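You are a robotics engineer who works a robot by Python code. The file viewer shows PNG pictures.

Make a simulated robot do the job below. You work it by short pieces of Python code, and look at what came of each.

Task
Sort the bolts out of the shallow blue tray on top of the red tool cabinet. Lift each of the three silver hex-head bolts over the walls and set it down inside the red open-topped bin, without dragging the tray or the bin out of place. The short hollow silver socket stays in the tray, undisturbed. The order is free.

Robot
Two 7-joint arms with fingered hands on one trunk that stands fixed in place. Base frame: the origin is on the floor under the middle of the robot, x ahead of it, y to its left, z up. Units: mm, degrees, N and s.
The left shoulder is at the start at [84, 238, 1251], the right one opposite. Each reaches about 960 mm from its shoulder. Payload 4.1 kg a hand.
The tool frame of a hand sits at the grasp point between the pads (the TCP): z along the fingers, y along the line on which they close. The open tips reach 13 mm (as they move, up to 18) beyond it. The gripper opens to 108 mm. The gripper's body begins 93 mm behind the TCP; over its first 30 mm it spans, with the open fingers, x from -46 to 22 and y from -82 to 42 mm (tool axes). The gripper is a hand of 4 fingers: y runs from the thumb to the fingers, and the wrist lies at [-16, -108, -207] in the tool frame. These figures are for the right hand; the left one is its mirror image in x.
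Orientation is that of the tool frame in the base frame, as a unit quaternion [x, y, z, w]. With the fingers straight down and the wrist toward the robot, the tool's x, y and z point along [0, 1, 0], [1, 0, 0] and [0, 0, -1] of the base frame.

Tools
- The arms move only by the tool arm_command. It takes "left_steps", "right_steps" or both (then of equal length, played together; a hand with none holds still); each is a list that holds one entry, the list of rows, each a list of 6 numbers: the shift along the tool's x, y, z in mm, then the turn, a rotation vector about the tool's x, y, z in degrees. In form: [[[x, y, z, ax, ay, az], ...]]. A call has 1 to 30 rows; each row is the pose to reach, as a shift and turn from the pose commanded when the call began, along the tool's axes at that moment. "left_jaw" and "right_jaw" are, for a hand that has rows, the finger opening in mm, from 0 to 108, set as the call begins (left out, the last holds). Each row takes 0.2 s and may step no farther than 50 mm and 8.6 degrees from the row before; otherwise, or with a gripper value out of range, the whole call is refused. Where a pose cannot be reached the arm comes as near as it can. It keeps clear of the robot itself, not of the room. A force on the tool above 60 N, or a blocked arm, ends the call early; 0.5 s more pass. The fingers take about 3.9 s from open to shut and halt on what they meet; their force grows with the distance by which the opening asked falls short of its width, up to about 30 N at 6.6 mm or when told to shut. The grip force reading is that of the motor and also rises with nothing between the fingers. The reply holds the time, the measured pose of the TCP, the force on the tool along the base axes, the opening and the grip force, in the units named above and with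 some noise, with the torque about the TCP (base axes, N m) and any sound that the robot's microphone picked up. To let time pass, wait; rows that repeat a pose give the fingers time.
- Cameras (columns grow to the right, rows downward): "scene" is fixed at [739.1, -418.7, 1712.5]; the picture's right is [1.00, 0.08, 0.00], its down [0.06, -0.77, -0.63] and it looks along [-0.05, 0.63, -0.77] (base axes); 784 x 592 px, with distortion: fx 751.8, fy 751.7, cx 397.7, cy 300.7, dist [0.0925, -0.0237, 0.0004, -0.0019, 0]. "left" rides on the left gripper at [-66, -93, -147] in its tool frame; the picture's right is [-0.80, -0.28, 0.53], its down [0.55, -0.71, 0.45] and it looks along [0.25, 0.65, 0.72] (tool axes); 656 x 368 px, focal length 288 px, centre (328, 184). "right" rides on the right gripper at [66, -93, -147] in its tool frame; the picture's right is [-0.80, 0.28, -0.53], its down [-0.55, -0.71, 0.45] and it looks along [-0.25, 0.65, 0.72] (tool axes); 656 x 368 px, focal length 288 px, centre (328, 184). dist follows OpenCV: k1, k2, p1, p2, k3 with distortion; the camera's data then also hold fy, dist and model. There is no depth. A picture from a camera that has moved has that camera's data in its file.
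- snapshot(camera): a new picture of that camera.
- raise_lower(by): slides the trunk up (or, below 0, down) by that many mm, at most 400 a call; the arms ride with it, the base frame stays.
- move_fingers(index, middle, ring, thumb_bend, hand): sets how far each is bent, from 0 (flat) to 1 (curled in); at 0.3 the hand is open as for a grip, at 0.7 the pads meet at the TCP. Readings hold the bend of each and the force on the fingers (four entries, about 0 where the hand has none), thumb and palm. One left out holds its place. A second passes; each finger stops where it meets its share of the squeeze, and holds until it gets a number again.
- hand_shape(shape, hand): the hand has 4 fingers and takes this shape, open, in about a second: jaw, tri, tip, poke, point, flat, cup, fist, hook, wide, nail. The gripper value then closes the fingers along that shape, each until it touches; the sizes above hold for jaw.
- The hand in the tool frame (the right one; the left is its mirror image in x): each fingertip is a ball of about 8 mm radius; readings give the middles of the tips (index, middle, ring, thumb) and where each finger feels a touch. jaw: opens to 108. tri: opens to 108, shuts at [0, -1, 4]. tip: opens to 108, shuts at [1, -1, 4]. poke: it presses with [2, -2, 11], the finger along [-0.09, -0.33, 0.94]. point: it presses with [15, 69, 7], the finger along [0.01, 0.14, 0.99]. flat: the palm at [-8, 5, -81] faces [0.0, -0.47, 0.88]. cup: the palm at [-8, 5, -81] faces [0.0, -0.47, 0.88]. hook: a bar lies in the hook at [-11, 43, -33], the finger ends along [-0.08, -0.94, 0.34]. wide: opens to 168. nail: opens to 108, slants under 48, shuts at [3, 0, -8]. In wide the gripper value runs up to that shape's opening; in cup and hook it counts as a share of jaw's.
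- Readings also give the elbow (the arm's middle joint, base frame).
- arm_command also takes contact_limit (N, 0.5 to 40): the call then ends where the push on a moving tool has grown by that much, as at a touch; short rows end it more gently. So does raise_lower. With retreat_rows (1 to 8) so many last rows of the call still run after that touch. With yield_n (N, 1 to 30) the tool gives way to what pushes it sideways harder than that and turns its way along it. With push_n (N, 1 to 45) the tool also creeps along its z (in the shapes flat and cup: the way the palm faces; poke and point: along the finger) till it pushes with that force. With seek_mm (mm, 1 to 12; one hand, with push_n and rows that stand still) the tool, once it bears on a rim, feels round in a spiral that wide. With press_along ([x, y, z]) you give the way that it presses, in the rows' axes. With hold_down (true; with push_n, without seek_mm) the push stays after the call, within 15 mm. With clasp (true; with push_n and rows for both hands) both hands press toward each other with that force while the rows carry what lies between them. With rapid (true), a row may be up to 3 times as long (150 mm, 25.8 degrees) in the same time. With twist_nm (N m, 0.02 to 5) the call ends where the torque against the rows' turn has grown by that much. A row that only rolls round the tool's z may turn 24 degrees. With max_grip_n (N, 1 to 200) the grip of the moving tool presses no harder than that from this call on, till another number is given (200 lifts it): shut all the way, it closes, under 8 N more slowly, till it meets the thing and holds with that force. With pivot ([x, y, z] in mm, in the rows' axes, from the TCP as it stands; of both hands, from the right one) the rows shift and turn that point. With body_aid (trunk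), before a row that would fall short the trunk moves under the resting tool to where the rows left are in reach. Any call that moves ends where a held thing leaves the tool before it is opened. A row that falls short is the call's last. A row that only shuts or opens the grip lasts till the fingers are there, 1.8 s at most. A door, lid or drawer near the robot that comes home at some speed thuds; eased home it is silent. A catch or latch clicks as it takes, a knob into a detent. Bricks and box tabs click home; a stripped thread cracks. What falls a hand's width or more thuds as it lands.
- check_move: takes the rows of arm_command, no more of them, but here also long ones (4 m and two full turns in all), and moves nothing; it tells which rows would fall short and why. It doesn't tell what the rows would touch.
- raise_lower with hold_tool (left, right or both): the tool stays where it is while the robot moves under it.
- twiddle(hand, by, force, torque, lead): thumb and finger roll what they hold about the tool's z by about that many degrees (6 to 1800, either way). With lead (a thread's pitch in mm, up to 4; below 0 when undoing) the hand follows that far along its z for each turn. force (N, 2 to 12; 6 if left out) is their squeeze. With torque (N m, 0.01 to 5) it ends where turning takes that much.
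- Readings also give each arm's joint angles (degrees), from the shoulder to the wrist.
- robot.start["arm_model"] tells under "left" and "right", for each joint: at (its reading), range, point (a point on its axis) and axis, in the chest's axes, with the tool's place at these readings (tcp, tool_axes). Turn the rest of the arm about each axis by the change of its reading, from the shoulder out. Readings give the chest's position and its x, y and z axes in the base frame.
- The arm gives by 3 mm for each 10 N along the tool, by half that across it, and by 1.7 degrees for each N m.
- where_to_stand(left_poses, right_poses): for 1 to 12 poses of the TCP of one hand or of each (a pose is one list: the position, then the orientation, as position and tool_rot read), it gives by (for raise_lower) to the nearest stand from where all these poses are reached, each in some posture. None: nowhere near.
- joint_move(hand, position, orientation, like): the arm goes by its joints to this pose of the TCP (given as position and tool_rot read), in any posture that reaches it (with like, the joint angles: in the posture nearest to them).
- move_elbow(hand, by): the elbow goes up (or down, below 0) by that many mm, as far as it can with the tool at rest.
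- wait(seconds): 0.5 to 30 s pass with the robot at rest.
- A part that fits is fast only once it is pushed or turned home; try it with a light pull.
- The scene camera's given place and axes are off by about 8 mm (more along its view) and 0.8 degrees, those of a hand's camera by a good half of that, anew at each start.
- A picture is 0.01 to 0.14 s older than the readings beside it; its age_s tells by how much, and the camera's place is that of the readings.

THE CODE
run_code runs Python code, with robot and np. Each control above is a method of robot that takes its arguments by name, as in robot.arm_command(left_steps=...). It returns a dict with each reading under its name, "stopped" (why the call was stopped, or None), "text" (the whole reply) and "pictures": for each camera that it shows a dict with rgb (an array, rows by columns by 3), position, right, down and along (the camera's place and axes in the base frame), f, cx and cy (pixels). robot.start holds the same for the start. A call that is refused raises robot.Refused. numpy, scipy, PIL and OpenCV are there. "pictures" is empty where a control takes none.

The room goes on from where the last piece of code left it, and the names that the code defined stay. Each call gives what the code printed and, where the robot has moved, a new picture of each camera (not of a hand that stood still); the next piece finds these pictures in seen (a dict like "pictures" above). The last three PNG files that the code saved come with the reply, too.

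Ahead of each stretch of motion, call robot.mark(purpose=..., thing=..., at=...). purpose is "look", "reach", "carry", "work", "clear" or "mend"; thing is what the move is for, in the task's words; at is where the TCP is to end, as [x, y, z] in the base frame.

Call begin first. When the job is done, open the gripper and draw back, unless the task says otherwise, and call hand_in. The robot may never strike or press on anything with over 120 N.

Request:
begin()

```text
The code runs in /workdir/runs/start0.
clock: 0.0
left_position: [486.4, 331.3, 1183.8]
left_tool_rot: [0.707, 0.707, -0.001, 0.0]
left_force: [-1.1, 0.1, -0.3]
left_moment: [-0.02, 0.02, -0.01]
left_width: 107.4
left_gripper_force: 0.2
left_shape: jaw
left_bend: [0.3, 0.3, 0.3, 0.3]
left_finger forces: [0.1, 0.0, 0.1, 0.0, 0.0, 0.1]
left_fingertips: [[-8.8, 60.4, 4.1], [10.0, 61.3, 3.4], [28.0, 61.7, 0.6], [7.5, -60.8, 2.0]]
left_joint angles: [40.1, 83.0, -5.1, 122.8, -100.8, 92.9, -135.8]
left_elbow: [214.1, 601.0, 1255.5]
right_position: [589.5, -133.6, 1204.8]
right_tool_rot: [0.708, 0.707, -0.001, 0.0]
right_force: [-0.2, -0.1, -0.4]
right_moment: [0.01, 0.0, 0.01]
right_width: 107.9
right_gripper_force: 0.0
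right_shape: jaw
right_bend: [0.3, 0.3, 0.3, 0.3]
right_finger forces: [0.0, 0.1, 0.0, 0.0, 0.1, 0.1]
right_fingertips: [[9.1, 61.0, 3.9], [-10.6, 61.1, 3.6], [-27.9, 61.5, -0.3], [-7.3, -61.2, 1.3]]
right_joint angles: [79.5, 57.5, -50.9, 129.6, 67.4, -100.3, 82.8]
right_elbow: [397.6, -461.7, 1298.9]
trunk travel left (down, up): [-752.0, 188.0]
chest position: [3.9, 0.6, 1245.3]
chest axes: [[1.0, 0.0, -0.0036], [0.0, 1.0, -0.0009], [0.0036, 0.0009, 1.0]]
at 0 s; pictures: scene, right, left
```

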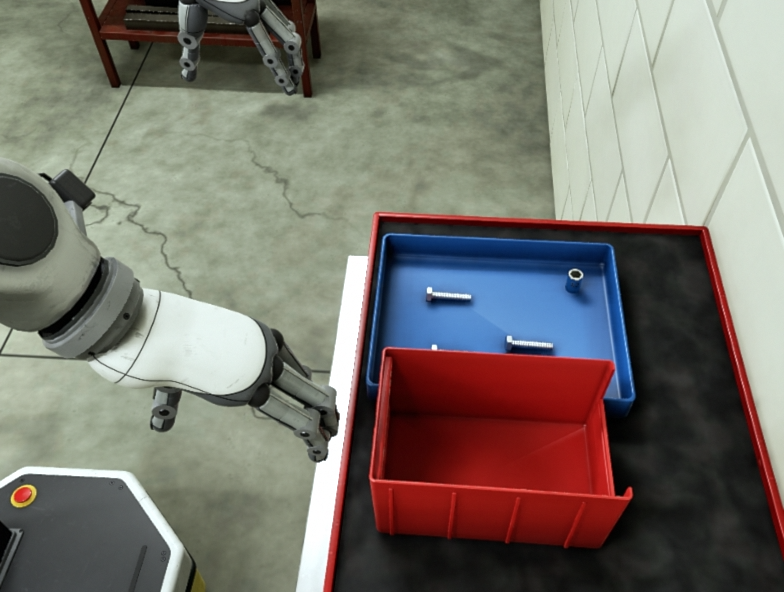

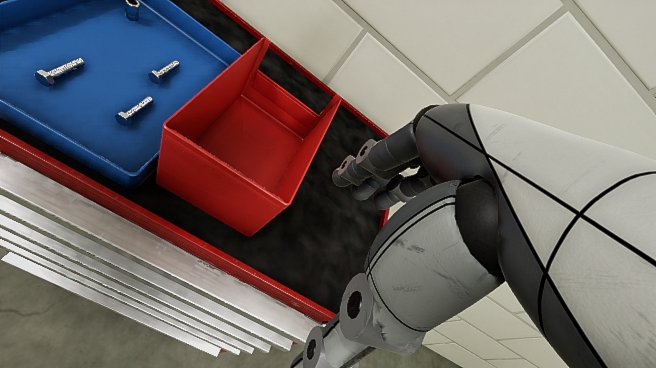

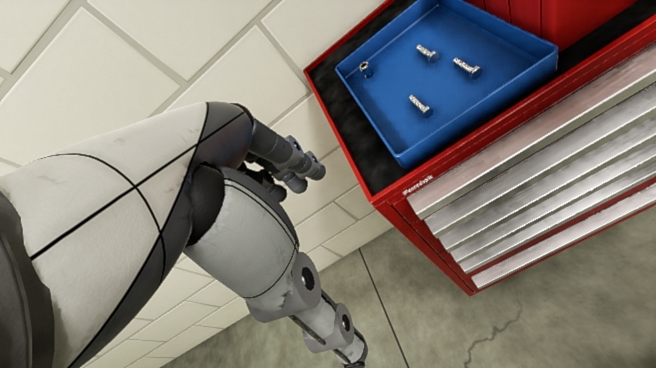

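```python
import numpy as np, cv2
from PIL import Image
P=robot.start["pictures"]
for k,v in P.items():
    print(k,{a:(b if a!='rgb' else b.shape) for a,b in v.items()})
print([k for k in robot.start])
print(robot.start["arm_model"])
def crop(pic,box,s,name):
    im=Image.fromarray(np.asarray(pic['rgb']).astype(np.uint8)).crop(box)
    im=im.resize((im.width*s,im.height*s),Image.LANCZOS); im.save(name)
crop(P['scene'],(350,200,670,440),4,'s.png')
crop(P['right'],(0,0,350,250),4,'r.png')
crop(P['left'],(320,0,620,200),4,'l.png')
```

```text
scene {'position': array([ 739.1, -418.7, 1712.5]), 'right': array([0.9968, 0.0801, 0.    ]), 'down': array([ 0.062 , -0.7714, -0.6334]), 'along': array([-0.0507,  0.6313, -0.7739]), 'f': 751.8, 'cx': 397.7, 'cy': 300.7, 'fy': 751.7, 'dist': array([ 0.0925, -0.0237,  0.0004, -0.0019,  0.    ]), 'model': 'radial', 'age_s': 0.083, 'rgb': (592, 784, 3)}
right {'position': array([ 498.2,  -68.7, 1352.2]), 'right': array([ 0.2831, -0.7972,  0.5332]), 'down': array([-0.7071, -0.549 , -0.4456]), 'along': array([ 0.648 , -0.2509, -0.7191]), 'f': 287.5, 'cx': 328.0, 'cy': 184.0, 'age_s': 0.042, 'rgb': (368, 656, 3)}
left {'position': array([ 394. ,  266.2, 1330.4]), 'right': array([-0.2831, -0.7987, -0.531 ]), 'down': array([-0.7067,  0.548 , -0.4475]), 'along': array([ 0.6484,  0.2487, -0.7196]), 'f': 287.5, 'cx': 328.0, 'cy': 184.0, 'age_s': 0.039, 'rgb': (368, 656, 3)}
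['stopped', 'text', 'clock', 'left_position', 'left_tool_rot', 'left_force', 'left_moment', 'left_width', 'left_gripper_force', 'left_shape', 'left_bend', 'left_finger forces', 'left_fingertips', 'left_joint angles', 'left_elbow', 'right_position', 'right_tool_rot', 'right_force', 'right_moment', 'right_width', 'right_gripper_force', 'right_shape', 'right_bend', 'right_finger forces', 'right_fingertips', 'right_joint angles', 'right_elbow', 'trunk travel left (down, up)', 'chest position', 'chest axes', 'pictures', 'arm_model']
{'left': {'at': [40.05, 82.96, -5.07, 122.83, -100.77, 92.88, -135.83], 'range': [[-66.0, 170.0], [-23.0, 147.0], [-147.0, 147.0], [2.0, 144.0], [-164.0, 164.0], [-115.0, 115.0], [-172.0, 172.0]], 'point': [[65.5, 164.6, 0.7], [79.5, 236.7, 5.7], [109.8, 347.4, 2.4], [206.2, 599.3, 11.8], [284.1, 547.8, 70.5], [369.1, 344.8, 149.3], [402.5, 344.8, 105.5]], 'axis': [[0.0011, -0.9551, -0.2963], [0.7632, -0.1907, 0.6173], [-0.2642, -0.964, 0.0289], [0.5199, -0.1675, -0.8377], [-0.5394, 0.696, -0.474], [0.5536, 0.7172, 0.4232], [-0.6066, -0.0009, 0.795]], 'slides': [False, False, False, False, False, False, False], 'tcp': [478.6, 328.8, -57.0], 'tool_axes': [[-0.0005, 1.0, 0.0008], [1.0, 0.0005, 0.006], [0.006, 0.0008, -1.0]]}, 'right': {'at': [79.53, 57.48, -50.86, 129.58, 67.37, -100.32, 82.76], 'range': [[-66.0, 170.0], [-23.0, 147.0], [-147.0, 147.0], [2.0, 144.0], [-164.0, 164.0], [-115.0, 115.0], [-172.0, 172.0]], 'point': [[65.5, -166.7, 0.4], [86.8, -235.1, 17.4], [172.9, -310.8, 24.4], [393.1, -464.6, 51.2], [422.4, -363.0, 82.5], [471.5, -152.2, 170.8], [504.9, -152.2, 127.1]], 'axis': [[-0.0011, -0.9556, 0.2947], [-0.1783, -0.2898, -0.9403], [0.7499, -0.6588, 0.0608], [-0.2639, -0.2135, 0.9406], [-0.0102, 0.9758, 0.2186], [0.7887, -0.1265,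 0.6017], [0.6066, 0.0009, -0.795]], 'slides': [False, False, False, False, False, False, False], 'tcp': [581.0, -135.8, -35.5], 'tool_axes': [[-0.0001, 1.0, 0.001], [1.0, 0.0001, 0.0061], [0.0061, 0.001, -1.0]]}}
at 0 s; pictures: s.png, r.png, l.png
```

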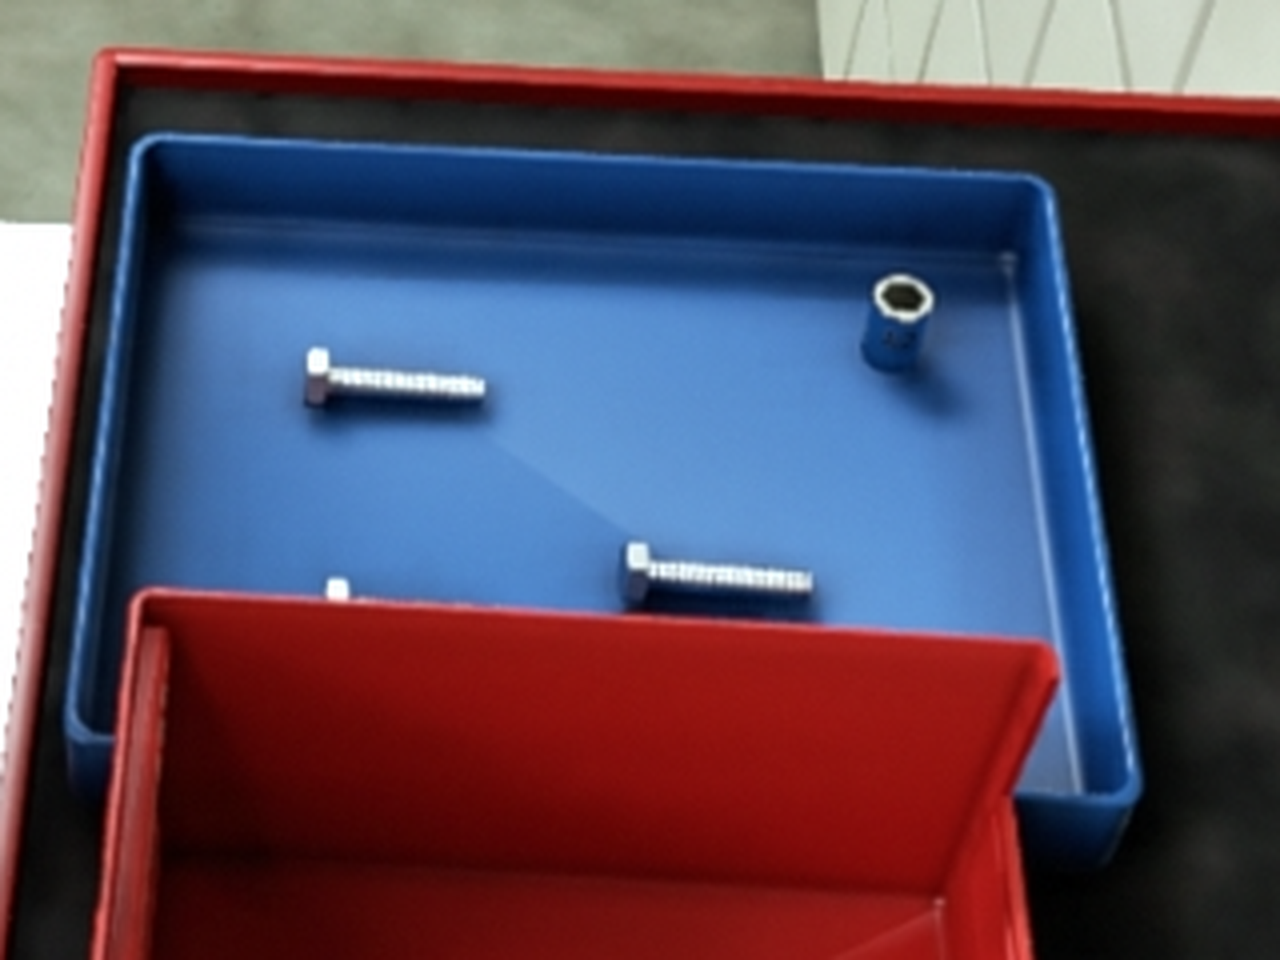

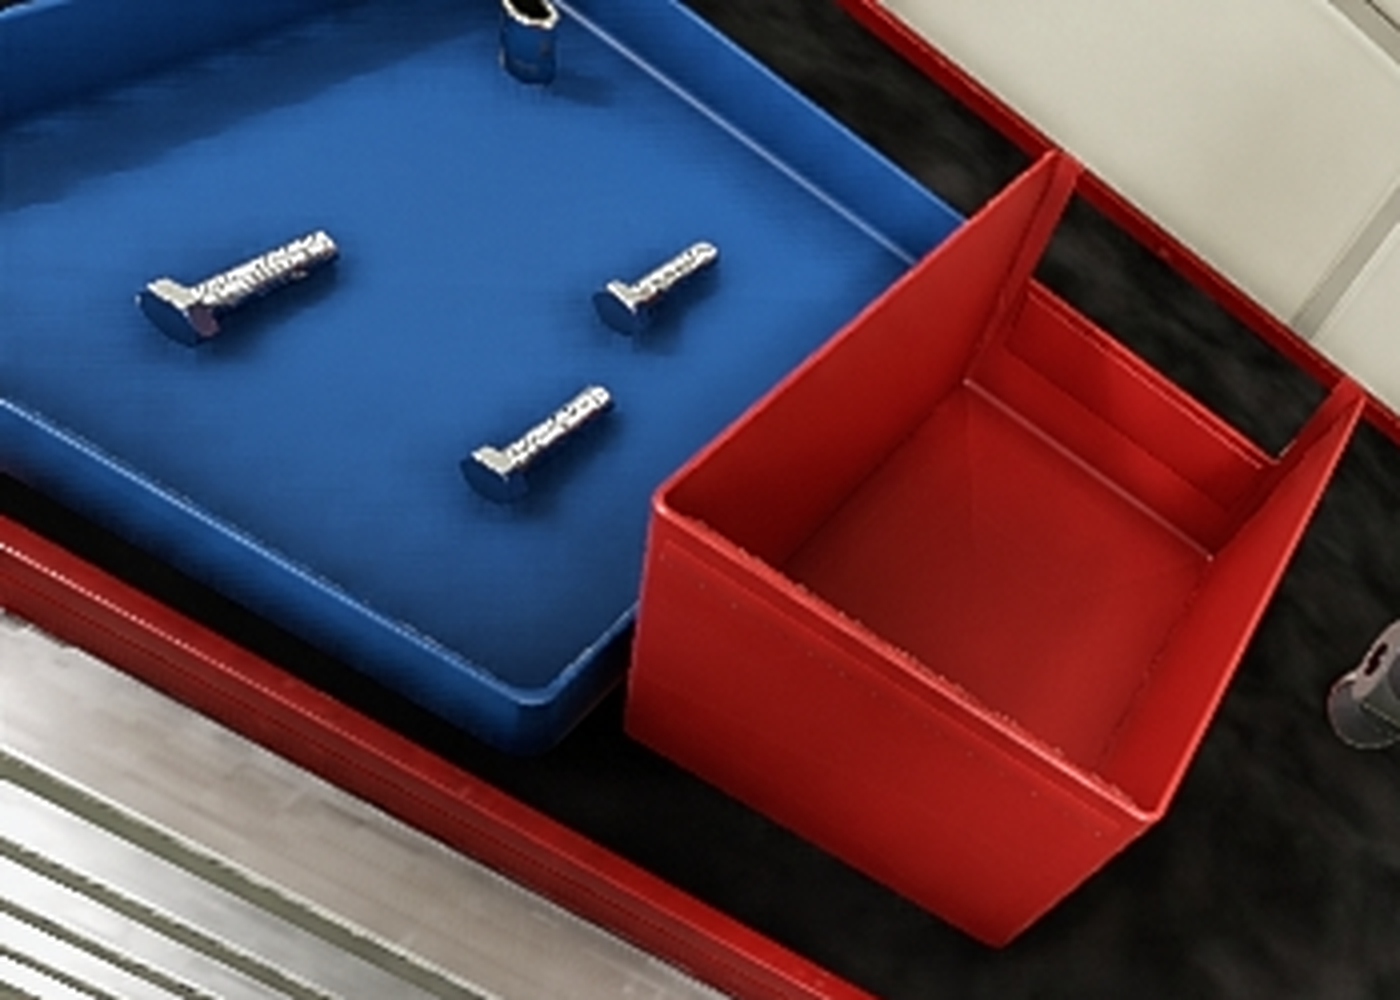

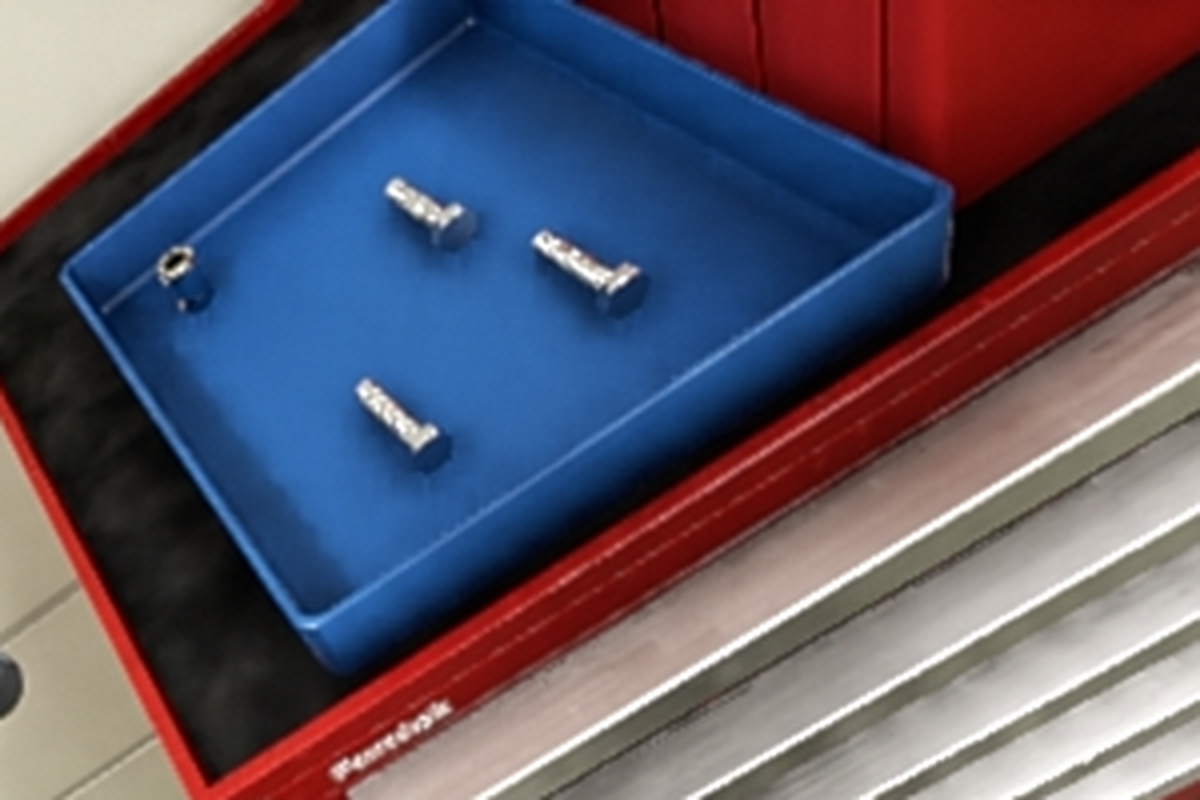

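```python
from scipy.spatial.transform import Rotation as R
from scipy.optimize import least_squares
np.set_printoptions(precision=1,suppress=True,linewidth=150)
def cam(pic,d=None):
    M=np.array([pic['right'],pic['down'],pic['along']]).T
    U,_,V=np.linalg.svd(M); M=U@V
    p=np.array(pic['position'],float)
    if d is not None:
        p=p+M@d[:3]; M=M@R.from_rotvec(np.radians(d[3:])).as_matrix()
    K=np.array([[pic['f'],0,pic['cx']],[0,pic.get('fy',pic['f']),pic['cy']],[0,0,1]])
    return p,M,K,np.array(pic.get('dist',np.zeros(5)),float)
def proj(c,X):
    p,M,K,D=c
    Y=(np.atleast_2d(X)-p)@M
    return cv2.projectPoints(Y.reshape(-1,1,3).astype(float),np.zeros(3),np.zeros(3),K,D)[0].reshape(-1,2)
def ray(c,uv):
    p,M,K,D=c
    x=cv2.undistortPoints(np.array([[uv]],float),K,D).ravel()
    d=M@np.array([x[0],x[1],1]); return p,d/np.linalg.norm(d)
def tri(rs):
    A=np.zeros((3,3));b=np.zeros(3)
    for p,d in rs:
        Q=np.eye(3)-np.outer(d,d);A+=Q;b+=Q@p
    return np.linalg.solve(A,b)
def onz(c,uv,z):
    p,d=ray(c,uv); return p+d*(z-p[2])/d[2]
S=lambda u,v:('scene',(350+u/4-.5,200+v/4-.5))
So=lambda u,v:('scene',(u,v))
Rr=lambda u,v:('right',(u/4-.5,v/4-.5))
L=lambda u,v:('left',(320+u/4-.5,v/4-.5))
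F={'Ah':[S(317,378),Rr(178,312),L(430,447)],'At':[S(485,391),Rr(333,246),L(364,387)],
'Bh':[S(637,573),Rr(620,307),L(455,225)],'Bt':[S(812,584),Rr(712,254),L(392,187)],
'Ch':[Rr(493,473),L(624,290)],'Ct':[Rr(603,399),L(540,241)],
'sock':[S(903,297),Rr(530,8),L(176,263)],
't_nf':[S(140,142),L(310,625)],'t_nn':[S(75,735),Rr(535,700),L(946,187)],'t_ff':[S(1045,181),L(63,272)],
'tf_ff':[S(1008,260),L(105,310)],
'b_nf':[S(137,597),Rr(660,500)],'b_nn':[So(371,479),Rr(1155,820)],'b_ff':[S(1045,648),Rr(1055,152)],
'bf_ff':[S(940,903),Rr(967,382)],'bb_nn':[So(377,531),Rr(1000,945)],
'cab':[S(105,55),L(208,797)]}
names=list(F); cams=['scene','right','left']
X0=np.array([tri([ray(cam(P[c]),uv) for c,uv in F[n]]) for n in names])
sig={'scene':np.array([6,6,10,.6,.6,.6]),'right':np.array([3.5,3.5,5,.35,.35,.35]),'left':np.array([3.5,3.5,5,.35,.35,.35])}
def res(x):
    d={c:x[6*i:6*i+6] for i,c in enumerate(cams)}
    C={c:cam(P[c],d[c]) for c in cams}
    X=x[18:].reshape(-1,3); r=[]
    for n,Xn in zip(names,X):
        for c,uv in F[n]: r+=list((proj(C[c],Xn)[0]-uv)/0.6)
    for c in cams: r+=list(d[c]/sig[c])
    return np.array(r)
s=least_squares(res,np.r_[np.zeros(18),X0.ravel()])
print(s.cost,s.x[:18].reshape(3,6))
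D0={c:s.x[6*i:6*i+6] for i,c in enumerate(cams)}
XX=dict(zip(names,s.x[18:].reshape(-1,3)))
for n,a in zip(names,X0): print(n,a,XX[n])
```

```text
13.902939325371092 [[-5.6 -1.7 -5.4 -0.5 -0.2  0.6]
 [-0.1 -3.2  7.6  0.2 -0.3 -0.2]
 [ 1.1  1.3 -4.7  0.2  0.   0.2]]
Ah [725.1 193.9 972.5] [721.7 189.2 974.3]
At [780.1 195.1 968.1] [776.2 189.9 970. ]
Bh [826.3 123.9 972.3] [821.7 119.5 974.3]
Bt [880.5 125.2 968.6] [875.3 120.5 970.7]
Ch [732.6 102.  972. ] [731.5  99.6 974.6]
Ct [788.7 103.1 965.4] [786.1 100.8 968.8]
sock [910.5 224.9 990.5] [905.7 219.8 991.9]
t_nf [ 664.4  269.3 1000.2] [659.6 265.2 999.7]
t_nn [664.5  36.6 999. ] [ 660.8   32.9 1001.6]
t_ff [957.4 272.7 999.6] [953.  266.7 998.7]
tf_ff [951.4 265.8 969.2] [946.9 259.6 968.1]
b_nf [ 687.    27.9 1079.4] [ 681.4   20.9 1087.9]
b_nn [ 685.8 -121.9 1085.1] [ 681.8 -123.3 1088.4]
b_ff [ 916.2   26.7 1084.6] [ 910.6   23.4 1084.3]
bf_ff [910.8  20.  966.1] [904.9  16.1 967.5]
bb_nn [ 687.8 -118.1  961.9] [ 684.  -120.7  966. ]
cab [645.2 336.6 972.4] [640.7 332.7 971.6]
at 0 s; pictures: none, as the robot has not moved
```

```python
from scipy.interpolate import BSpline
R0=R.from_matrix(np.array([[0,1,0],[1,0,0],[0,0,-1]]).T)
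def ori(yaw): return R.from_euler('z',yaw,degrees=True)*R0
last=robot.start
def pose(r=None):
    r=r or last
    return np.array(r['left_position'],float),R.from_quat(r['left_tool_rot'])
def rows_of(poses,base=None):
    p0,Q0=base or pose()
    return [[*map(float,Q0.inv().apply(np.array(p)-p0)),*map(float,np.degrees((Q0.inv()*Q).as_rotvec()))] for p,Q in poses]
def path(ctrl,vmax=42,wmax=7.8,ramp=3):
    # ctrl: rows of x,y,z,yaw ; clamped B-spline, eased at both ends
    c=np.array(ctrl,float);n=len(c);k=min(2,n-1)
    t=np.r_[np.zeros(k),np.linspace(0,1,n-k+1),np.ones(k)]
    Z=BSpline(t,c,k)(np.linspace(0,1,800))
    d=np.diff(Z,axis=0); w=np.maximum(np.linalg.norm(d[:,:3],axis=1)/vmax,abs(d[:,3])/wmax)
    s=np.r_[0,np.cumsum(w)]
    N=2
    while True:
        i=np.arange(N); v=np.minimum(1,np.minimum(i+.8,N-i-.2)/ramp)
        if v.sum()>=s[-1]: break
        N+=1
    u=np.cumsum(v)/v.sum()*s[-1]
    return np.array([np.interp(u,s,Z[:,j]) for j in range(4)]).T
def poses_of(W): return [(w[:3],ori(w[3])) for w in W]
def yaw_now():
    y=pose()[1].apply([0,1,0]); return np.degrees(np.arctan2(y[1],y[0]))
def here(): return [*pose()[0],yaw_now()]
def show(r):
    for k in ['stopped','clock','left_position','left_tool_rot','left_force','left_moment','left_width','left_gripper_force','left_finger forces','left_fingertips','left_joint angles','left_elbow','chest position']: print(k,r.get(k))
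tp=[[742,190,970,-90],[842,120,970,-90],[752,100,970,-90],[842,120,1130,-90],[860,-62,975,0],[790,-62,975,0],[860,-62,1130,0]]
print(robot.where_to_stand(left_poses=[[*w[:3],*map(float,ori(w[3]).as_quat())] for w in tp])['text'])
seq=[[742,190,1030,-90],[742,190,970,-90],[742,190,1130,-90],[860,-62,1130,0],[860,-62,975,0],[860,-62,1130,0],[842,120,1130,-90],[842,120,970,-90],[842,120,1130,-90],[790,-62,1130,0],[790,-62,975,0]]
print(robot.check_move(left_steps=[rows_of(poses_of(np.array(seq,float)))])['text'])
```

```text
by: None
left hand would fall short: row 1, 2, 3, 4, 5, 7, 8, 9, 10 (row 1: joint 7 at its end (1 is at the shoulder); short by 209.0 mm and 58.0 degrees; another posture of the arm reaches the last pose; with body_aid the robot looks for a place from which the rows are in reach)
left fingertips at the last pose, as now bent (base frame): [[851.0, -72.0, 972.0], [852.0, -53.0, 972.0], [852.0, -35.0, 976.0], [729.0, -56.0, 974.0]]
at 0 s; pictures: scene
```

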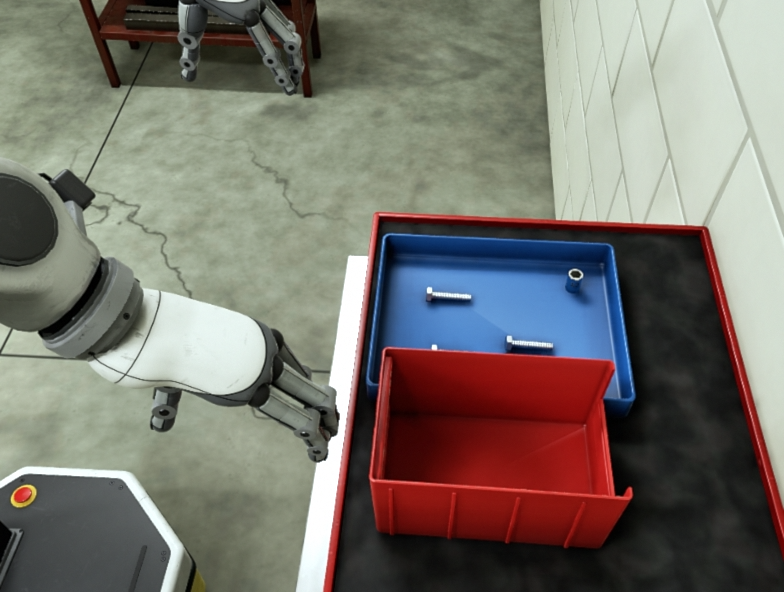

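```python
AM=robot.start['arm_model']
CP=np.array(robot.start['chest position']);CA=np.array(robot.start['chest axes']).T
def rod(a,t):
    K=np.array([[0,-a[2],a[1]],[a[2],0,-a[0]],[-a[1],a[0],0]]);return np.eye(3)+np.sin(t)*K+(1-np.cos(t))*K@K
MD={h:dict(at=np.array(m['at']),rg=np.array(m['range']),pt=np.array(m['point']),ax=np.array(m['axis'])/np.linalg.norm(m['axis'],axis=1)[:,None],tcp=np.array(m['tcp']),T=np.array(m['tool_axes']).T) for h,m in AM.items()}
def fk(h,q,dz=0):
    m=MD[h];M=np.eye(3);t=np.zeros(3);pts=[];axs=[]
    for i in range(7):
        pts.append(M@m['pt'][i]+t);axs.append(M@m['ax'][i])
        Ri=rod(m['ax'][i],np.radians(q[i]-m['at'][i]))
        t=t+M@(m['pt'][i]-Ri@m['pt'][i]);M=M@Ri
    o=CP+[0,0,dz]
    return CA@(M@m['tcp']+t)+o,CA@M@m['T'],np.array(pts)@CA.T+o,np.array(axs)@CA.T
def ik(h,p,Q,q0,dz=0,it=80,mar=2):
    m=MD[h];q=np.array(q0,float);T=Q.as_matrix()
    for _ in range(it):
        x,M,pts,axs=fk(h,q,dz)
        e=np.r_[(p-x)/300,R.from_matrix(T@M.T).as_rotvec()]
        if np.linalg.norm(e)<1e-3: break
        J=np.vstack([np.cross(axs,x-pts).T/300,axs.T])
        for _ in range(2):
            dq=J.T@np.linalg.solve(J@J.T+.003*np.eye(6),e)
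            blk=((q<=m['rg'][:,0]+mar)&(dq<0))|((q>=m['rg'][:,1]-mar)&(dq>0))
            if not blk.any(): break
            J[:,blk]=0
        dq*=min(1,.4/abs(dq).max())
        q=np.clip(q+np.degrees(dq),m['rg'][:,0]+mar,m['rg'][:,1]-mar)
    return q,np.linalg.norm(e),pts
print(fk('left',MD['left']['at'])[:3])
rng=np.random.default_rng(0)
def sols(h,p,Q,dz=0,n=40):
    out=[]
    for _ in range(n):
        q,e,pts=ik(h,np.array(p,float),Q,rng.uniform(*MD[h]['rg'].T),dz)
        if e<2e-3: out.append((min((q-MD[h]['rg'][:,0]).min(),(MD[h]['rg'][:,1]-q).min()),q,pts[3]))
    return sorted(out,key=lambda a:-a[0])
for w in tp:
    o=sols('left',w[:3],ori(w[3]))
    print(w,len(o),robot.where_to_stand(left_poses=[[*w[:3],*map(float,ori(w[3]).as_quat())]])['text'])
    for a in o[:5]: print('   ',round(a[0]),a[1],a[2])
```

```text
(array([ 482.3,  329.3, 1186.3]), array([[-0.,  1.,  0.],
       [ 1.,  0., -0.],
       [-0.,  0., -1.]]), array([[  69.4,  165.2, 1245.6],
       [  83.4,  237.3, 1250.5],
       [ 113.7,  348. , 1247. ],
       [ 210.1,  599.9, 1255.8],
       [ 288.3,  548.5, 1314.3],
       [ 373.5,  345.5, 1393. ],
       [ 406.8,  345.5, 1349. ]]))
[742, 190, 970, -90] 24 by: 0.0
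    38 [ 73.7  41.8 -79.   40.5 -47.7  72.5  91.9] [ 438.4  387.9 1208.1]
    37 [ 70.8  40.3 -68.4  39.2 -57.3  75.8  93.8] [ 437.   384.8 1192.1]
    36 [ 80.2  45.3 -79.2  61.6 128.4 -64.9 -68.3] [ 439.1  395.5 1256.5]
    34 [ 64.7  39.  -43.9  64.2  98.8 -81.1 -59.6] [ 427.3  391.7 1164.6]
    33 [ 81.8  45.2 -82.4  61.1 131.4 -63.9 -69.7] [ 440.6  392.5 1264.2]
[842, 120, 970, -90] 0 by: None
[752, 100, 970, -90] 28 by: 0.0
    39 [ 69.3  31.6 -48.8  61.2  97.7 -76.4 -54.8] [ 449.4  337.4 1171.4]
    38 [ 82.2  34.5 -99.   39.9 -29.8  64.1  92.4] [ 461.6  330.3 1234.9]
    38 [ 82.   34.5 -98.5  39.8 -30.4  64.2  92.6] [ 461.5  330.3 1234.1]
    35 [ 77.3  33.3 -82.4  37.1 -46.3  68.8  96.5] [ 458.8  329.8 1209.2]
    33 [ 84.9  36.4 -84.4  57.9 130.9 -60.3 -64.5] [ 461.7  334.  1264.7]
[842, 120, 1130, -90] 0 by: None
[860, -62, 975, 0] 9 by: None
    28 [ 89.3   5.2 -94.2  35.4  71.8 -51.7  61. ] [ 459.2  129.5 1227.2]
    27 [  95.2    4.4 -113.7   36.5   90.5  -44.5   63.3] [ 457.6  117.6 1254.9]
    22 [ 81.4  -1.2 -57.4  26.9  40.3 -59.7  49.2] [ 444.4  104.8 1185.2]
    19 [ 81.1  -4.5 -46.   22.1  31.2 -59.4  45. ] [ 437.6   87.8 1184.8]
    11 [ 83.6  -8.4 -33.4  13.3  22.  -56.2  40.5] [ 429.6   63.5 1199.5]
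[790, -62, 975, 0] 18 by: 0.0
    39 [  97.1   16.2 -103.8   45.3  -95.    49.2 -121.1] [ 471.2  184.  1296.2]
    38 [  98.9   15.6 -108.7   45.3  -90.3   46.9 -121. ] [ 469.7  178.2 1304.6]
    38 [  97.6   18.4 -109.2   70.7   67.4  -50.1   89.8] [ 472.4  199.3 1301.3]
    37 [ 74.8  14.4 -67.8  66.4  39.6 -73.5  69.6] [ 461.2  214.7 1162.5]
    35 [ 71.3  11.6 -60.2  65.   33.6 -76.4  65. ] [ 453.5  204.4 1139.1]
[860, -62, 1130, 0] 13 by: None
    31 [ 95.2   7.5 -68.1  35.5  60.1 -69.   50.6] [ 460.9  129.3 1284.3]
    29 [ 93.9   6.  -61.7  34.   54.2 -70.5  48.6] [ 459.4  123.  1276.1]
    28 [ 93.4   5.3 -59.1  33.4  51.9 -71.1  47.8] [ 458.7  120.4 1273.1]
    26 [ 110.7    6.8 -120.7   36.8  113.4  -50.2   52.5] [ 443.1  104.6 1357. ]
    26 [ 92.3   3.2 -50.9  31.3  44.4 -72.4  45.2] [ 455.7  111.2 1265.6]
at 0 s; pictures: scene
```

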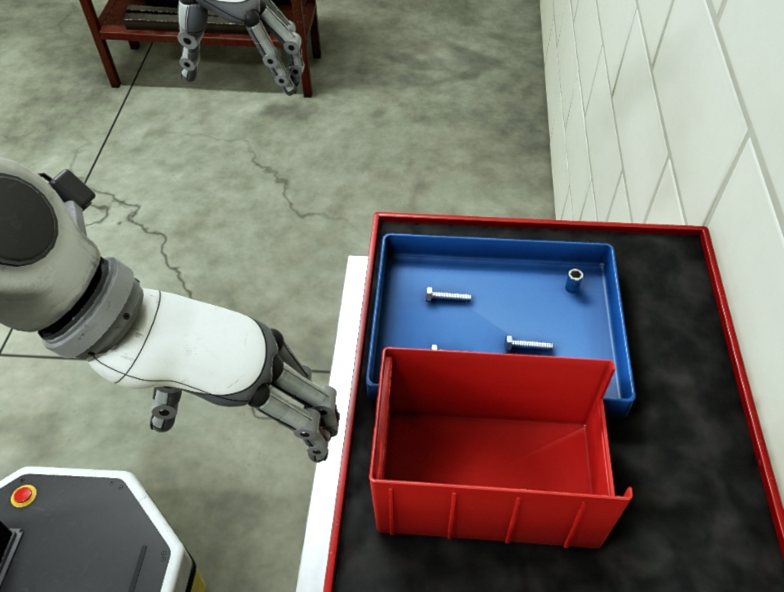

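```python
def ori(yaw,lean=0): return R.from_euler('y',-lean,degrees=True)*R.from_euler('z',yaw,degrees=True)*R0
print(ori(-90,20).as_matrix().T.round(2).tolist())
for h,yaw in [('left',-90),('right',90)]:
  for lean in [10,15,20,30]:
    for p in [[842,120,970]]:
        o=sols(h,p,ori(yaw,lean),n=25)
        print(h,lean,p,len(o),robot.where_to_stand(**{h+'_poses':[[*p,*map(float,ori(yaw,lean).as_quat())]]})['text'])
        for sg in (1,-1):
            for a in [a for a in o if a[1][5]*sg>0][:2]: print('   ',round(a[0]),a[1],a[2])
for x in [820,835,850]:
    for lean in [0,-8]:
        print(x,lean,robot.where_to_stand(left_poses=[[x,-62,z,*map(float,ori(0,lean).as_quat())] for z in (975,1125)])['text'])
q0=MD['left']['at']
for pe,lean in [([742,190,1080],0),([735,190,1080],15)]:
  for like in ([70,42,-55,62,108,-76,-62],[80,45,-79,61,128,-65,-68],[55,40,-15,60,70,-90,-55]):
    q1,e,pts=ik('left',np.array(pe,float),ori(-90,lean),like)
    print(pe,lean,q1,e,pts[3])
    print(np.array([fk('left',q0+(q1-q0)*t)[0] for t in np.linspace(0,1,11)]).T)
```

```text
[[0.94, 0.0, 0.34], [0.0, -1.0, 0.0], [0.34, -0.0, -0.94]]
left 10 [842, 120, 970] 0 by: None
left 15 [842, 120, 970] 10 by: None
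    8 [  86.7   24.5 -138.7   23.    17.5   60.1   67.1] [ 471.5  273.  1229.6]
    7 [  80.9   21.2 -118.3    9.1   -4.2   67.3   71.5] [ 467.6  254.9 1190.8]
    36 [ 71.1  18.3 -23.3  38.   71.8 -77.3 -77.6] [ 461.7  258.4 1165.6]
    14 [ 89.1  24.3 -98.8  27.9 150.2 -58.6 -90.4] [ 474.8  251.4 1260.6]
left 20 [842, 120, 970] 18 by: None
    26 [ 79.1  30.3 -92.8  27.7 -31.9  55.3  75.6] [ 463.6  308.9 1209.1]
    22 [ 75.5  28.3 -73.2  24.3 -52.   59.9  78.4] [ 462.   302.1 1191.2]
    49 [ 68.8  27.4 -42.3  51.8  86.1 -65.9 -71.4] [ 453.   313.7 1162.2]
    30 [ 86.1  32.9 -89.1  47.2 133.9 -47.6 -82.3] [ 467.3  310.7 1262.7]
left 30 [842, 120, 970] 17 by: -100.0
    44 [ 78.3  38.2 -93.5  45.8 -32.9  38.2  73.3] [ 451.2  359.7 1220.6]
    40 [ 72.4  36.2 -74.6  42.4 -53.8  44.8  79.6] [ 447.   357.2 1188.5]
    60 [ 68.7  37.1 -59.   67.   91.3 -47.3 -66.3] [ 439.6  370.  1176.2]
    47 [ 82.   40.4 -85.7  65.8 116.8 -33.2 -72.7] [ 451.9  364.3 1253.4]
right 10 [842, 120, 970] 0 by: None
right 15 [842, 120, 970] 0 by: None
right 20 [842, 120, 970] 0 by: None
right 30 [842, 120, 970] 17 by: None
    9 [ 81.9   3.3 -75.4  10.5 -55.5  43.9  82.9] [ 452.9 -131.1 1186.2]
    7 [ 79.8   0.9 -35.8   8.7 -95.6  47.6  82.9] [ 452.1 -126.5 1188.8]
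    33 [ 82.8  10.1 -72.8  44.   91.9 -38.5 -55.8] [ 465.5 -171.9 1204.6]
    32 [ 79.7   8.9 -64.1  43.9  83.2 -42.4 -56.1] [ 462.  -170.3 1187.2]
820 0 by: None
820 -8 by: None
835 0 by: None
835 -8 by: None
850 0 by: None
850 -8 by: None
[742, 190, 1080] 0 [ 76.7  45.7 -53.   65.8 111.3 -81.8 -55.5] 4.54721096732832e-05 [ 433.9  405.9 1250.2]
[[ 482.3  475.5  477.3  517.2  605.2  724.1  836.2  902.7  902.   839.4  742. ]
 [ 329.3  218.6  154.4  156.3  212.5  287.5  341.7  350.8  314.7  252.3  190. ]
 [1186.3 1237.3 1344.8 1468.  1553.3 1561.6 1486.6 1356.5 1218.7 1118.3 1080. ]]
[742, 190, 1080] 0 [ 88.2  49.  -77.5  63.5 130.5 -71.7 -62.9] 6.510829140200604e-05 [ 432.7  401.7 1314.1]
[[ 482.3  467.6  468.1  516.1  617.5  746.7  859.2  916.4  903.9  835.4  742. ]
 [ 329.3  216.7  148.6  141.1  181.5  239.1  283.5  297.3  279.3  238.8  190. ]
 [1186.3 1230.  1331.9 1448.7 1525.8 1525.7 1445.7 1317.4 1188.7 1102.5 1080. ]]
[742, 190, 1080] 0 [  65.4   30.   -15.3   66.    79.8 -104.   -53.1] 0.00046362478476917975 [ 443.   346.2 1157.5]
[[ 482.3  490.5  493.8  519.8  586.1  688.   797.3  874.4  889.1  836.9  741.9]
 [ 329.3  216.9  160.5  185.   275.6  384.4  455.2  453.5  383.   279.9  190. ]
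 [1186.3 1254.7 1379.8 1516.4 1607.4 1612.  1526.  1382.5 1233.8 1126.1 1080. ]]
[735, 190, 1080] 15 [ 71.   54.5 -53.   86.8 103.3 -66.2 -52.3] 4.320843290232018e-05 [ 398.3  462.8 1239.9]
[[ 482.3  463.7  449.7  468.4  533.7  636.8  748.4  831.7  858.5  821.2  735. ]
 [ 329.3  221.8  151.1  133.5  163.4  217.1  265.   285.3  271.9  234.1  190. ]
 [1186.3 1224.8 1314.  1425.3 1516.4 1550.1 1510.4 1408.1 1276.3 1155.9 1080. ]]
[735, 190, 1080] 15 [ 88.   59.2 -81.1  85.4 122.5 -51.5 -60.2] 5.423702735402744e-05 [ 396.3  457.3 1328.8]
[[ 482.3  454.2  435.1  456.   529.3  641.   756.7  838.   859.4  818.6  735. ]
 [ 329.3  220.8  146.9  119.5  131.8  164.8  198.1  218.5  222.   211.   190. ]
 [1186.3 1217.8 1301.  1406.8 1492.8 1522.6 1481.2 1381.1 1255.6 1144.7 1080. ]]
[735, 190, 1080] 15 [ 56.2  33.2 -14.6  86.   75.5 -95.4 -52.6] 1.4223464787835651e-05 [ 412.   383.2 1111.4]
[[ 482.3  479.5  470.5  483.   536.2  628.6  736.1  821.8  853.5  819.5  735. ]
 [ 329.3  215.8  150.7  157.   225.6  318.7  388.8  402.2  354.5  270.9  190. ]
 [1186.3 1241.9 1351.3 1478.2 1573.8 1598.3 1539.6 1417.7 1274.1 1152.4 1080. ]]
at 0 s; pictures: scene
```

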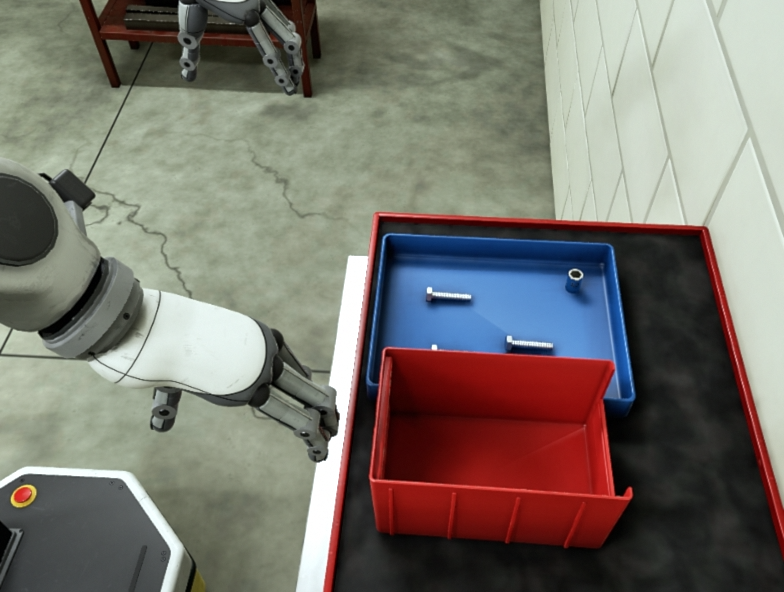

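```python
from scipy.optimize import minimize
q0=MD['left']['at']; hov=np.array([742,190,1015.]); Qh=ori(-90)
qh,_,_=ik('left',hov,Qh,[70,42,-55,62,108,-76,-62]); print(qh)
def jpath(qa,qb,n=13):
    o=[fk('left',qa+(qb-qa)*t) for t in np.linspace(0,1,n)]
    X=np.array([a[0] for a in o]);Ms=R.from_matrix(np.array([a[1] for a in o]));PT=np.array([a[2] for a in o])
    d=X[-1]-X[0];t=np.clip((X-X[0])@d/(d@d),0,1);dev=np.linalg.norm(X-X[0]-t[:,None]*d,axis=1).max()
    return X,Ms,PT,dev
def cost(q,v=False):
    X,Ms,PT,dev=jpath(q0,q)
    L1=np.linalg.norm(np.diff(X,axis=0),axis=1).sum();A1=np.degrees((Ms[1:]*Ms[:-1].inv()).magnitude().sum())
    L2=np.linalg.norm(X[-1]-hov);A2=np.degrees((Ms[-1]*Qh.inv()).magnitude())
    J=np.linalg.norm(q-q0)+np.linalg.norm(q-qh)
    sink=min(X[0,2],X[-1,2])-X[:,2].min()
    pen=max(0,dev-150)**2+max(0,sink-20)**2+max(0,1140-X[:,2].min())**2+max(0,130-X[:,1].min())**2
    if v: print(q,'L',L1,L2,'A',A1,A2,'dev',dev,'sink',sink);print(X.T);print(PT[-1]);print(Ms[-1].as_matrix().T.round(2).tolist())
    return L1+L2+2*(A1+A2)+2*J+.1*pen
for q6 in (-20,-30,-40):
    b=[(a+15,c-15) for a,c in MD['left']['rg']]; b[5]=(-100,q6); b[4]=(40,150)
    x0=q0+(qh-q0)*.75; x0[5]=q6
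    o=minimize(cost,x0,bounds=b,method='L-BFGS-B',options=dict(maxiter=60,eps=1e-3))
    print(o.fun);cost(o.x,True)
    globals()['qm%d'%-q6]=o.x
```

```text
[ 72.   44.1 -54.3  65.5 109.3 -77.7 -58.6]
2779.4141193155715
[  81.5   19.1  -93.1   17.    40.   -20.  -157. ] L 760.6258167879931 330.99392243316646 A 184.0233148688395 164.3081052772269 dev 192.74482671222998 sink 11.000184301786476
[[ 482.3  502.7  529.7  569.5  624.5  692.8  768.9  844.9  913.5  969.3 1009.5 1033.4 1041.2]
 [ 329.3  267.6  212.9  170.1  140.2  121.9  113.2  113.1  122.1  140.4  167.   198.6  229.3]
 [1186.3 1186.2 1203.9 1230.4 1254.7 1267.3 1263.  1242.  1209.8 1175.6 1149.5 1139.9 1150.9]]
[[  69.4  165.2 1245.6]
 [  90.9  233.3 1263.3]
 [ 204.4  242.1 1248.2]
 [ 470.1  233.1 1201.9]
 [ 579.2  240.9 1187.2]
 [ 811.6  217.1 1194.8]
 [ 862.9  224.1 1176.1]]
[[-0.17, -0.67, -0.72], [0.31, 0.66, -0.68], [0.94, -0.34, 0.09]]
3319.94697552679
[ 98.6  52.1 -29.4 100.5  40.  -30.  -81.5] L 913.2630489956155 839.9189339874961 A 225.3669561045588 148.69102885014112 dev 179.53333664490626 sink 0.0
[[ 482.3  477.6  459.9  434.2  407.   385.8  376.7  383.8  407.6  445.   490.3  535.6  573.2]
 [ 329.3  250.1  181.9  131.8  103.5   96.4  106.1  124.9  144.   155.   151.9  131.9   96.4]
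 [1186.3 1227.3 1288.3 1365.1 1451.5 1540.8 1626.2 1701.9 1763.7 1808.6 1835.  1842.6 1832.4]]
[[  69.4  165.2 1245.6]
 [  90.9  231.4 1269.5]
 [ 184.   290.  1302.4]
 [ 406.1  406.3 1402.4]
 [ 431.7  340.8 1487.4]
 [ 437.2  220.1 1687.6]
 [ 464.4  183.3 1718.1]]
[[-0.84, -0.2, 0.5], [0.12, -0.97, -0.2], [0.53, -0.1, 0.84]]
3354.8250617190415
[107.2  49.1 -34.2  90.   40.  -40.  -88.6] L 952.6731930244721 864.1419276993183 A 228.0028535112506 145.001731076384 dev 176.68603355037877 sink 0.0
[[ 482.3  483.6  471.2  450.2  427.5  411.1  407.4  420.1  449.2  490.6  537.6  581.6  614.8]
 [ 329.3  248.3  178.9  129.2  103.1   99.7  113.2  135.1  155.6  165.9  160.4  137.5   99.7]
 [1186.3 1233.  1301.8 1387.4 1482.6 1579.2 1669.7 1748.  1809.8 1852.5 1875.4 1879.  1864.9]]
[[  69.4  165.2 1245.6]
 [  90.2  230.5 1272.6]
 [ 183.3  279.9 1318. ]
 [ 401.9  372.8 1446.2]
 [ 431.6  310.8 1532.4]
 [ 445.   195.7 1735.5]
 [ 481.9  164.7 1762.1]]
[[-0.74, -0.42, 0.53], [0.33, -0.91, -0.27], [0.59, -0.02, 0.81]]
at 0 s; pictures: none, as the robot has not moved
```

```python
def seg(qa,qb):
    X,Ms,PT,dev=jpath(qa,qb,9)
    L1=np.linalg.norm(np.diff(X,axis=0),axis=1).sum();A1=np.degrees((Ms[1:]*Ms[:-1].inv()).magnitude().sum())
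    sink=min(X[0,2],X[-1,2])-X[:,2].min()
    pen=max(0,dev-140)**2+max(0,sink-15)**2+max(0,1075-X[:,2].min())**2+max(0,130-X[:,1].min())**2+max(0,X[:,0].max()-880)**2
    return L1+2*A1+2*np.linalg.norm(qb-qa)+.1*pen,(L1,A1,dev,sink,X,PT,Ms)
pe=np.array([738,190,1085.])
qe,_,_=ik('left',pe,ori(-90),[70,42,-55,62,108,-76,-62]);print(qe)
b=[(a+15,c-15) for a,c in MD['left']['rg']]
out=[]
for x0 in [(q0+qe)/2,[50,75,-50,95,0,0,-120],[70,70,-80,95,10,0,-130]]:
    o=minimize(lambda q:seg(q0,q)[0]+seg(q,qe)[0],x0,bounds=b,method='L-BFGS-B',options=dict(maxiter=60,eps=1e-3))
    out.append((o.fun,o.x));print(o.fun,o.x)
qm=min(out,key=lambda a:a[0])[1]
for a,c in((q0,qm),(qm,qe)):
    s_=seg(a,c)[1];print(s_[:4]);print(s_[4].T);print(s_[5][:,3].T)
print('one joint move then rows')
b2=list(b);b2[5]=(-100,-15);b2[4]=(30,150)
for x0 in [[70,70,-80,95,40,-15,-130],[60,75,-60,95,60,-20,-130],[90,70,-110,95,60,-20,-150]]:
    o=minimize(lambda q:cost(q)+.1*max(0,fk('left',q)[0][0]-860)**2,x0,bounds=b2,method='L-BFGS-B',options=dict(maxiter=60,eps=1e-3))
    print(o.fun);cost(o.x,True);qj=o.x
```

```text
[ 76.7  46.5 -52.8  67.3 111.5 -81.8 -54.6]
2377.9193533106672 [ 30.4  65.1 -41.8 115.1  -0.3  39.2 -64. ]
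2383.6193583461254 [ 46.   80.4 -60.1  88.8 -11.8  13.3 -79.1]
2383.619359025335 [ 46.   80.4 -60.1  88.8 -11.8  13.3 -79.1]
(np.float64(416.148369969363), np.float64(190.27306151210297), np.float64(142.519783017413), np.float64(21.642193472477175))
[[ 482.3  453.4  424.   403.9  400.7  417.9  454.1  503.   555. ]
 [ 329.3  266.2  211.1  168.   139.2  124.4  121.1  125.5  132.8]
 [1186.3 1164.6 1165.8 1185.7 1215.7 1244.6 1261.  1255.5 1223.1]]
[[ 210.1  217.2  223.3  228.3  232.4  235.4  237.4  238.4  238.4]
 [ 599.9  597.2  593.9  589.9  585.4  580.3  574.6  568.4  561.7]
 [1255.8 1238.9 1221.6 1204.  1186.2 1168.4 1150.5 1132.7 1115. ]]
(np.float64(567.374354741338), np.float64(155.24676054797703), np.float64(149.50586747388292), np.float64(26.481033804235267))
[[ 555.   670.8  764.6  829.2  861.5  862.8  837.6  793.3  738. ]
 [ 132.8  168.3  209.6  245.   265.3  266.3  249.4  220.9  190. ]
 [1223.1 1225.3 1205.  1167.5 1122.6 1082.5 1058.5 1058.5 1085. ]]
[[ 238.4  268.   297.2  325.3  351.8  376.2  397.9  416.6  431.7]
 [ 561.7  547.9  532.5  515.6  497.1  477.3  456.1  433.7  410.2]
 [1115.  1120.2 1129.  1141.5 1157.5 1176.9 1199.3 1224.5 1252.1]]
one joint move then rows
2164.043098596218
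[ -44.4  132.    21.1  123.7   30.   -15.  -157. ] L 496.5142304762226 210.05055910937287 A 134.24733565575352 170.78547654855697 dev 154.61046286994014 sink 0.0
[[ 482.3  453.7  428.4  410.4  403.   408.1  426.3  456.   494.2  536.   575.5  606.1  621.8]
 [ 329.3  308.4  285.2  261.6  240.   222.5  211.1  207.2  211.9  225.5  247.2  275.8  309. ]
 [1186.3 1178.  1181.3 1194.8 1215.6 1239.5 1261.8 1277.4 1281.5 1270.5 1242.7 1198.2 1139.5]]
[[  69.4  165.2 1245.6]
 [  54.2  237.  1251.5]
 [  87.9  326.4 1315.2]
 [ 194.7  534.4 1449.9]
 [ 279.6  507.  1385. ]
 [ 453.2  391.5 1279.5]
 [ 490.9  379.9 1241.1]]
[[-0.73, -0.16, -0.66], [0.43, 0.64, -0.63], [0.53, -0.75, -0.4]]
2164.043098619895
[ -44.4  132.    21.1  123.7   30.   -15.  -157. ] L 496.5142320722817 210.05055666645887 A 134.24733511690204 170.7854775317919 dev 154.610452956558 sink 0.0
[[ 482.3  453.7  428.4  410.4  403.   408.1  426.3  456.   494.2  536.   575.5  606.1  621.8]
 [ 329.3  308.4  285.2  261.6  240.   222.5  211.1  207.2  211.9  225.5  247.2  275.8  309. ]
 [1186.3 1178.  1181.3 1194.8 1215.6 1239.5 1261.8 1277.4 1281.5 1270.5 1242.7 1198.2 1139.5]]
[[  69.4  165.2 1245.6]
 [  54.2  237.  1251.5]
 [  87.9  326.4 1315.2]
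 [ 194.7  534.4 1449.9]
 [ 279.6  507.  1385. ]
 [ 453.2  391.5 1279.5]
 [ 490.9  379.9 1241.1]]
[[-0.73, -0.16, -0.66], [0.43, 0.64, -0.63], [0.53, -0.75, -0.4]]
2974.324343058494
[  99.3   45.   -58.6   61.    30.   -15.  -157. ] L 801.9991582680651 688.990140744211 A 168.28168530065275 172.36283527438474 dev 174.25989391354616 sink 0.0
[[ 482.3  491.5  498.2  505.9  518.5  539.   569.5  610.   658.9  713.   767.9  819.3  863. ]
 [ 329.3  266.8  210.7  165.4  133.5  114.9  107.5  108.2  113.3  119.5  124.5  127.2  127.1]
 [1186.3 1212.3 1256.2 1314.4 1381.9 1452.6 1520.6 1580.9 1629.6 1664.7 1685.5 1693.3 1690.4]]
[[  69.4  165.2 1245.6]
 [  90.9  231.3 1269.8]
 [ 191.1  277.7 1301.3]
 [ 434.8  357.6 1385.4]
 [ 527.3  320.6 1432.5]
 [ 681.4  226.3 1580.9]
 [ 728.5  203.4 1598. ]]
[[-0.18, -0.8, -0.57], [0.9, 0.09, -0.42], [0.39, -0.59, 0.7]]
at 0 s; pictures: none, as the robot has not moved
```

```python
def seg(qa,qb):
    X,Ms,PT,dev=jpath(qa,qb,9)
    L1=np.linalg.norm(np.diff(X,axis=0),axis=1).sum();A1=np.degrees((Ms[1:]*Ms[:-1].inv()).magnitude().sum())
    sink=min(X[0,2],X[-1,2])-X[:,2].min()
    pen=max(0,dev-140)**2+max(0,sink-15)**2+5*max(0,1095-X[:,2].min())**2+max(0,140-X[:,1].min())**2+max(0,X[:,0].max()-860)**2
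    return L1+2*A1+2*np.linalg.norm(qb-qa)+.1*pen,(L1,A1,dev,sink,X,PT,Ms)
pe=np.array([742,190,1110.])
qe,_,_=ik('left',pe,ori(-90),[76,46,-58,65,112,-78,-58]);print(qe)
o=minimize(lambda q:seg(q0,q)[0]+seg(q,qe)[0],[46,80.4,-60.1,88.8,-11.8,13.3,-79.1],bounds=b,method='L-BFGS-B',options=dict(maxiter=60,eps=1e-3));qm=o.x;print(o.fun,qm)
for a,c in((q0,qm),(qm,qe)):
    s_=seg(a,c)[1];print(s_[:4]);print(s_[4].T);print('wrist',s_[5][:,5].T);print('cam',(s_[4]+s_[6].apply([-66,-93,-147])).T)
```

```text
[ 80.6  47.  -56.   64.9 114.9 -82.2 -55.3]
2442.5677930152697 [ 54.3  92.5 -72.1  96.   -7.1   8.8 -78.5]
(np.float64(517.7060996767548), np.float64(174.7159582693481), np.float64(147.77412671457864), np.float64(9.915609883305251))
[[ 482.3  476.4  476.8  492.3  527.3  579.6  640.5  696.7  733.1]
 [ 329.3  279.2  237.9  210.8  203.9  222.6  270.5  347.7  450.2]
 [1186.3 1176.4 1182.6 1200.8 1222.6 1238.3 1239.6 1222.3 1187.2]]
wrist [[ 373.5  395.6  419.   442.8  466.1  487.1  504.2  515.7  519.8]
 [ 345.5  351.8  362.   376.7  396.4  421.5  452.2  488.4  529.4]
 [1393.  1383.8 1372.5 1358.4 1341.  1320.2 1296.2 1269.8 1242.2]]
cam [[ 389.   405.3  433.   471.8  517.6  562.9  598.5  616.   609.9]
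 [ 263.3  256.3  260.6  279.   313.2  363.5  427.9  501.9  579. ]
 [1333.1 1346.8 1362.  1372.7 1372.9 1358.6 1329.4 1288.1 1240.3]]
(np.float64(579.4788368902093), np.float64(164.32885384114493), np.float64(147.612316635847), np.float64(18.172257303527203))
[[ 733.1  789.3  828.7  853.7  865.   860.9  839.2  798.9  741.9]
 [ 450.2  487.1  519.2  531.7  513.7  461.9  381.6  285.5  190. ]
 [1187.2 1224.5 1231.9 1211.6 1173.2 1131.2 1100.4 1091.8 1110. ]]
wrist [[ 519.8  560.3  598.1  633.6  666.6  696.6  722.7  743.6  758. ]
 [ 529.4  521.8  510.8  494.7  472.   441.3  402.1  354.1  298.2]
 [1242.2 1258.1 1271.6 1282.3 1290.4 1296.7 1302.4 1308.7 1316.9]]
cam [[ 609.9  635.4  655.3  670.6  681.6  687.5  687.8  683.4  675.9]
 [ 579.   590.2  586.5  564.4  524.   469.1  406.1  342.1  283. ]
 [1240.3 1241.8 1231.7 1216.3 1203.  1198.1 1205.7 1226.2 1257. ]]
at 0 s; pictures: none, as the robot has not moved
```

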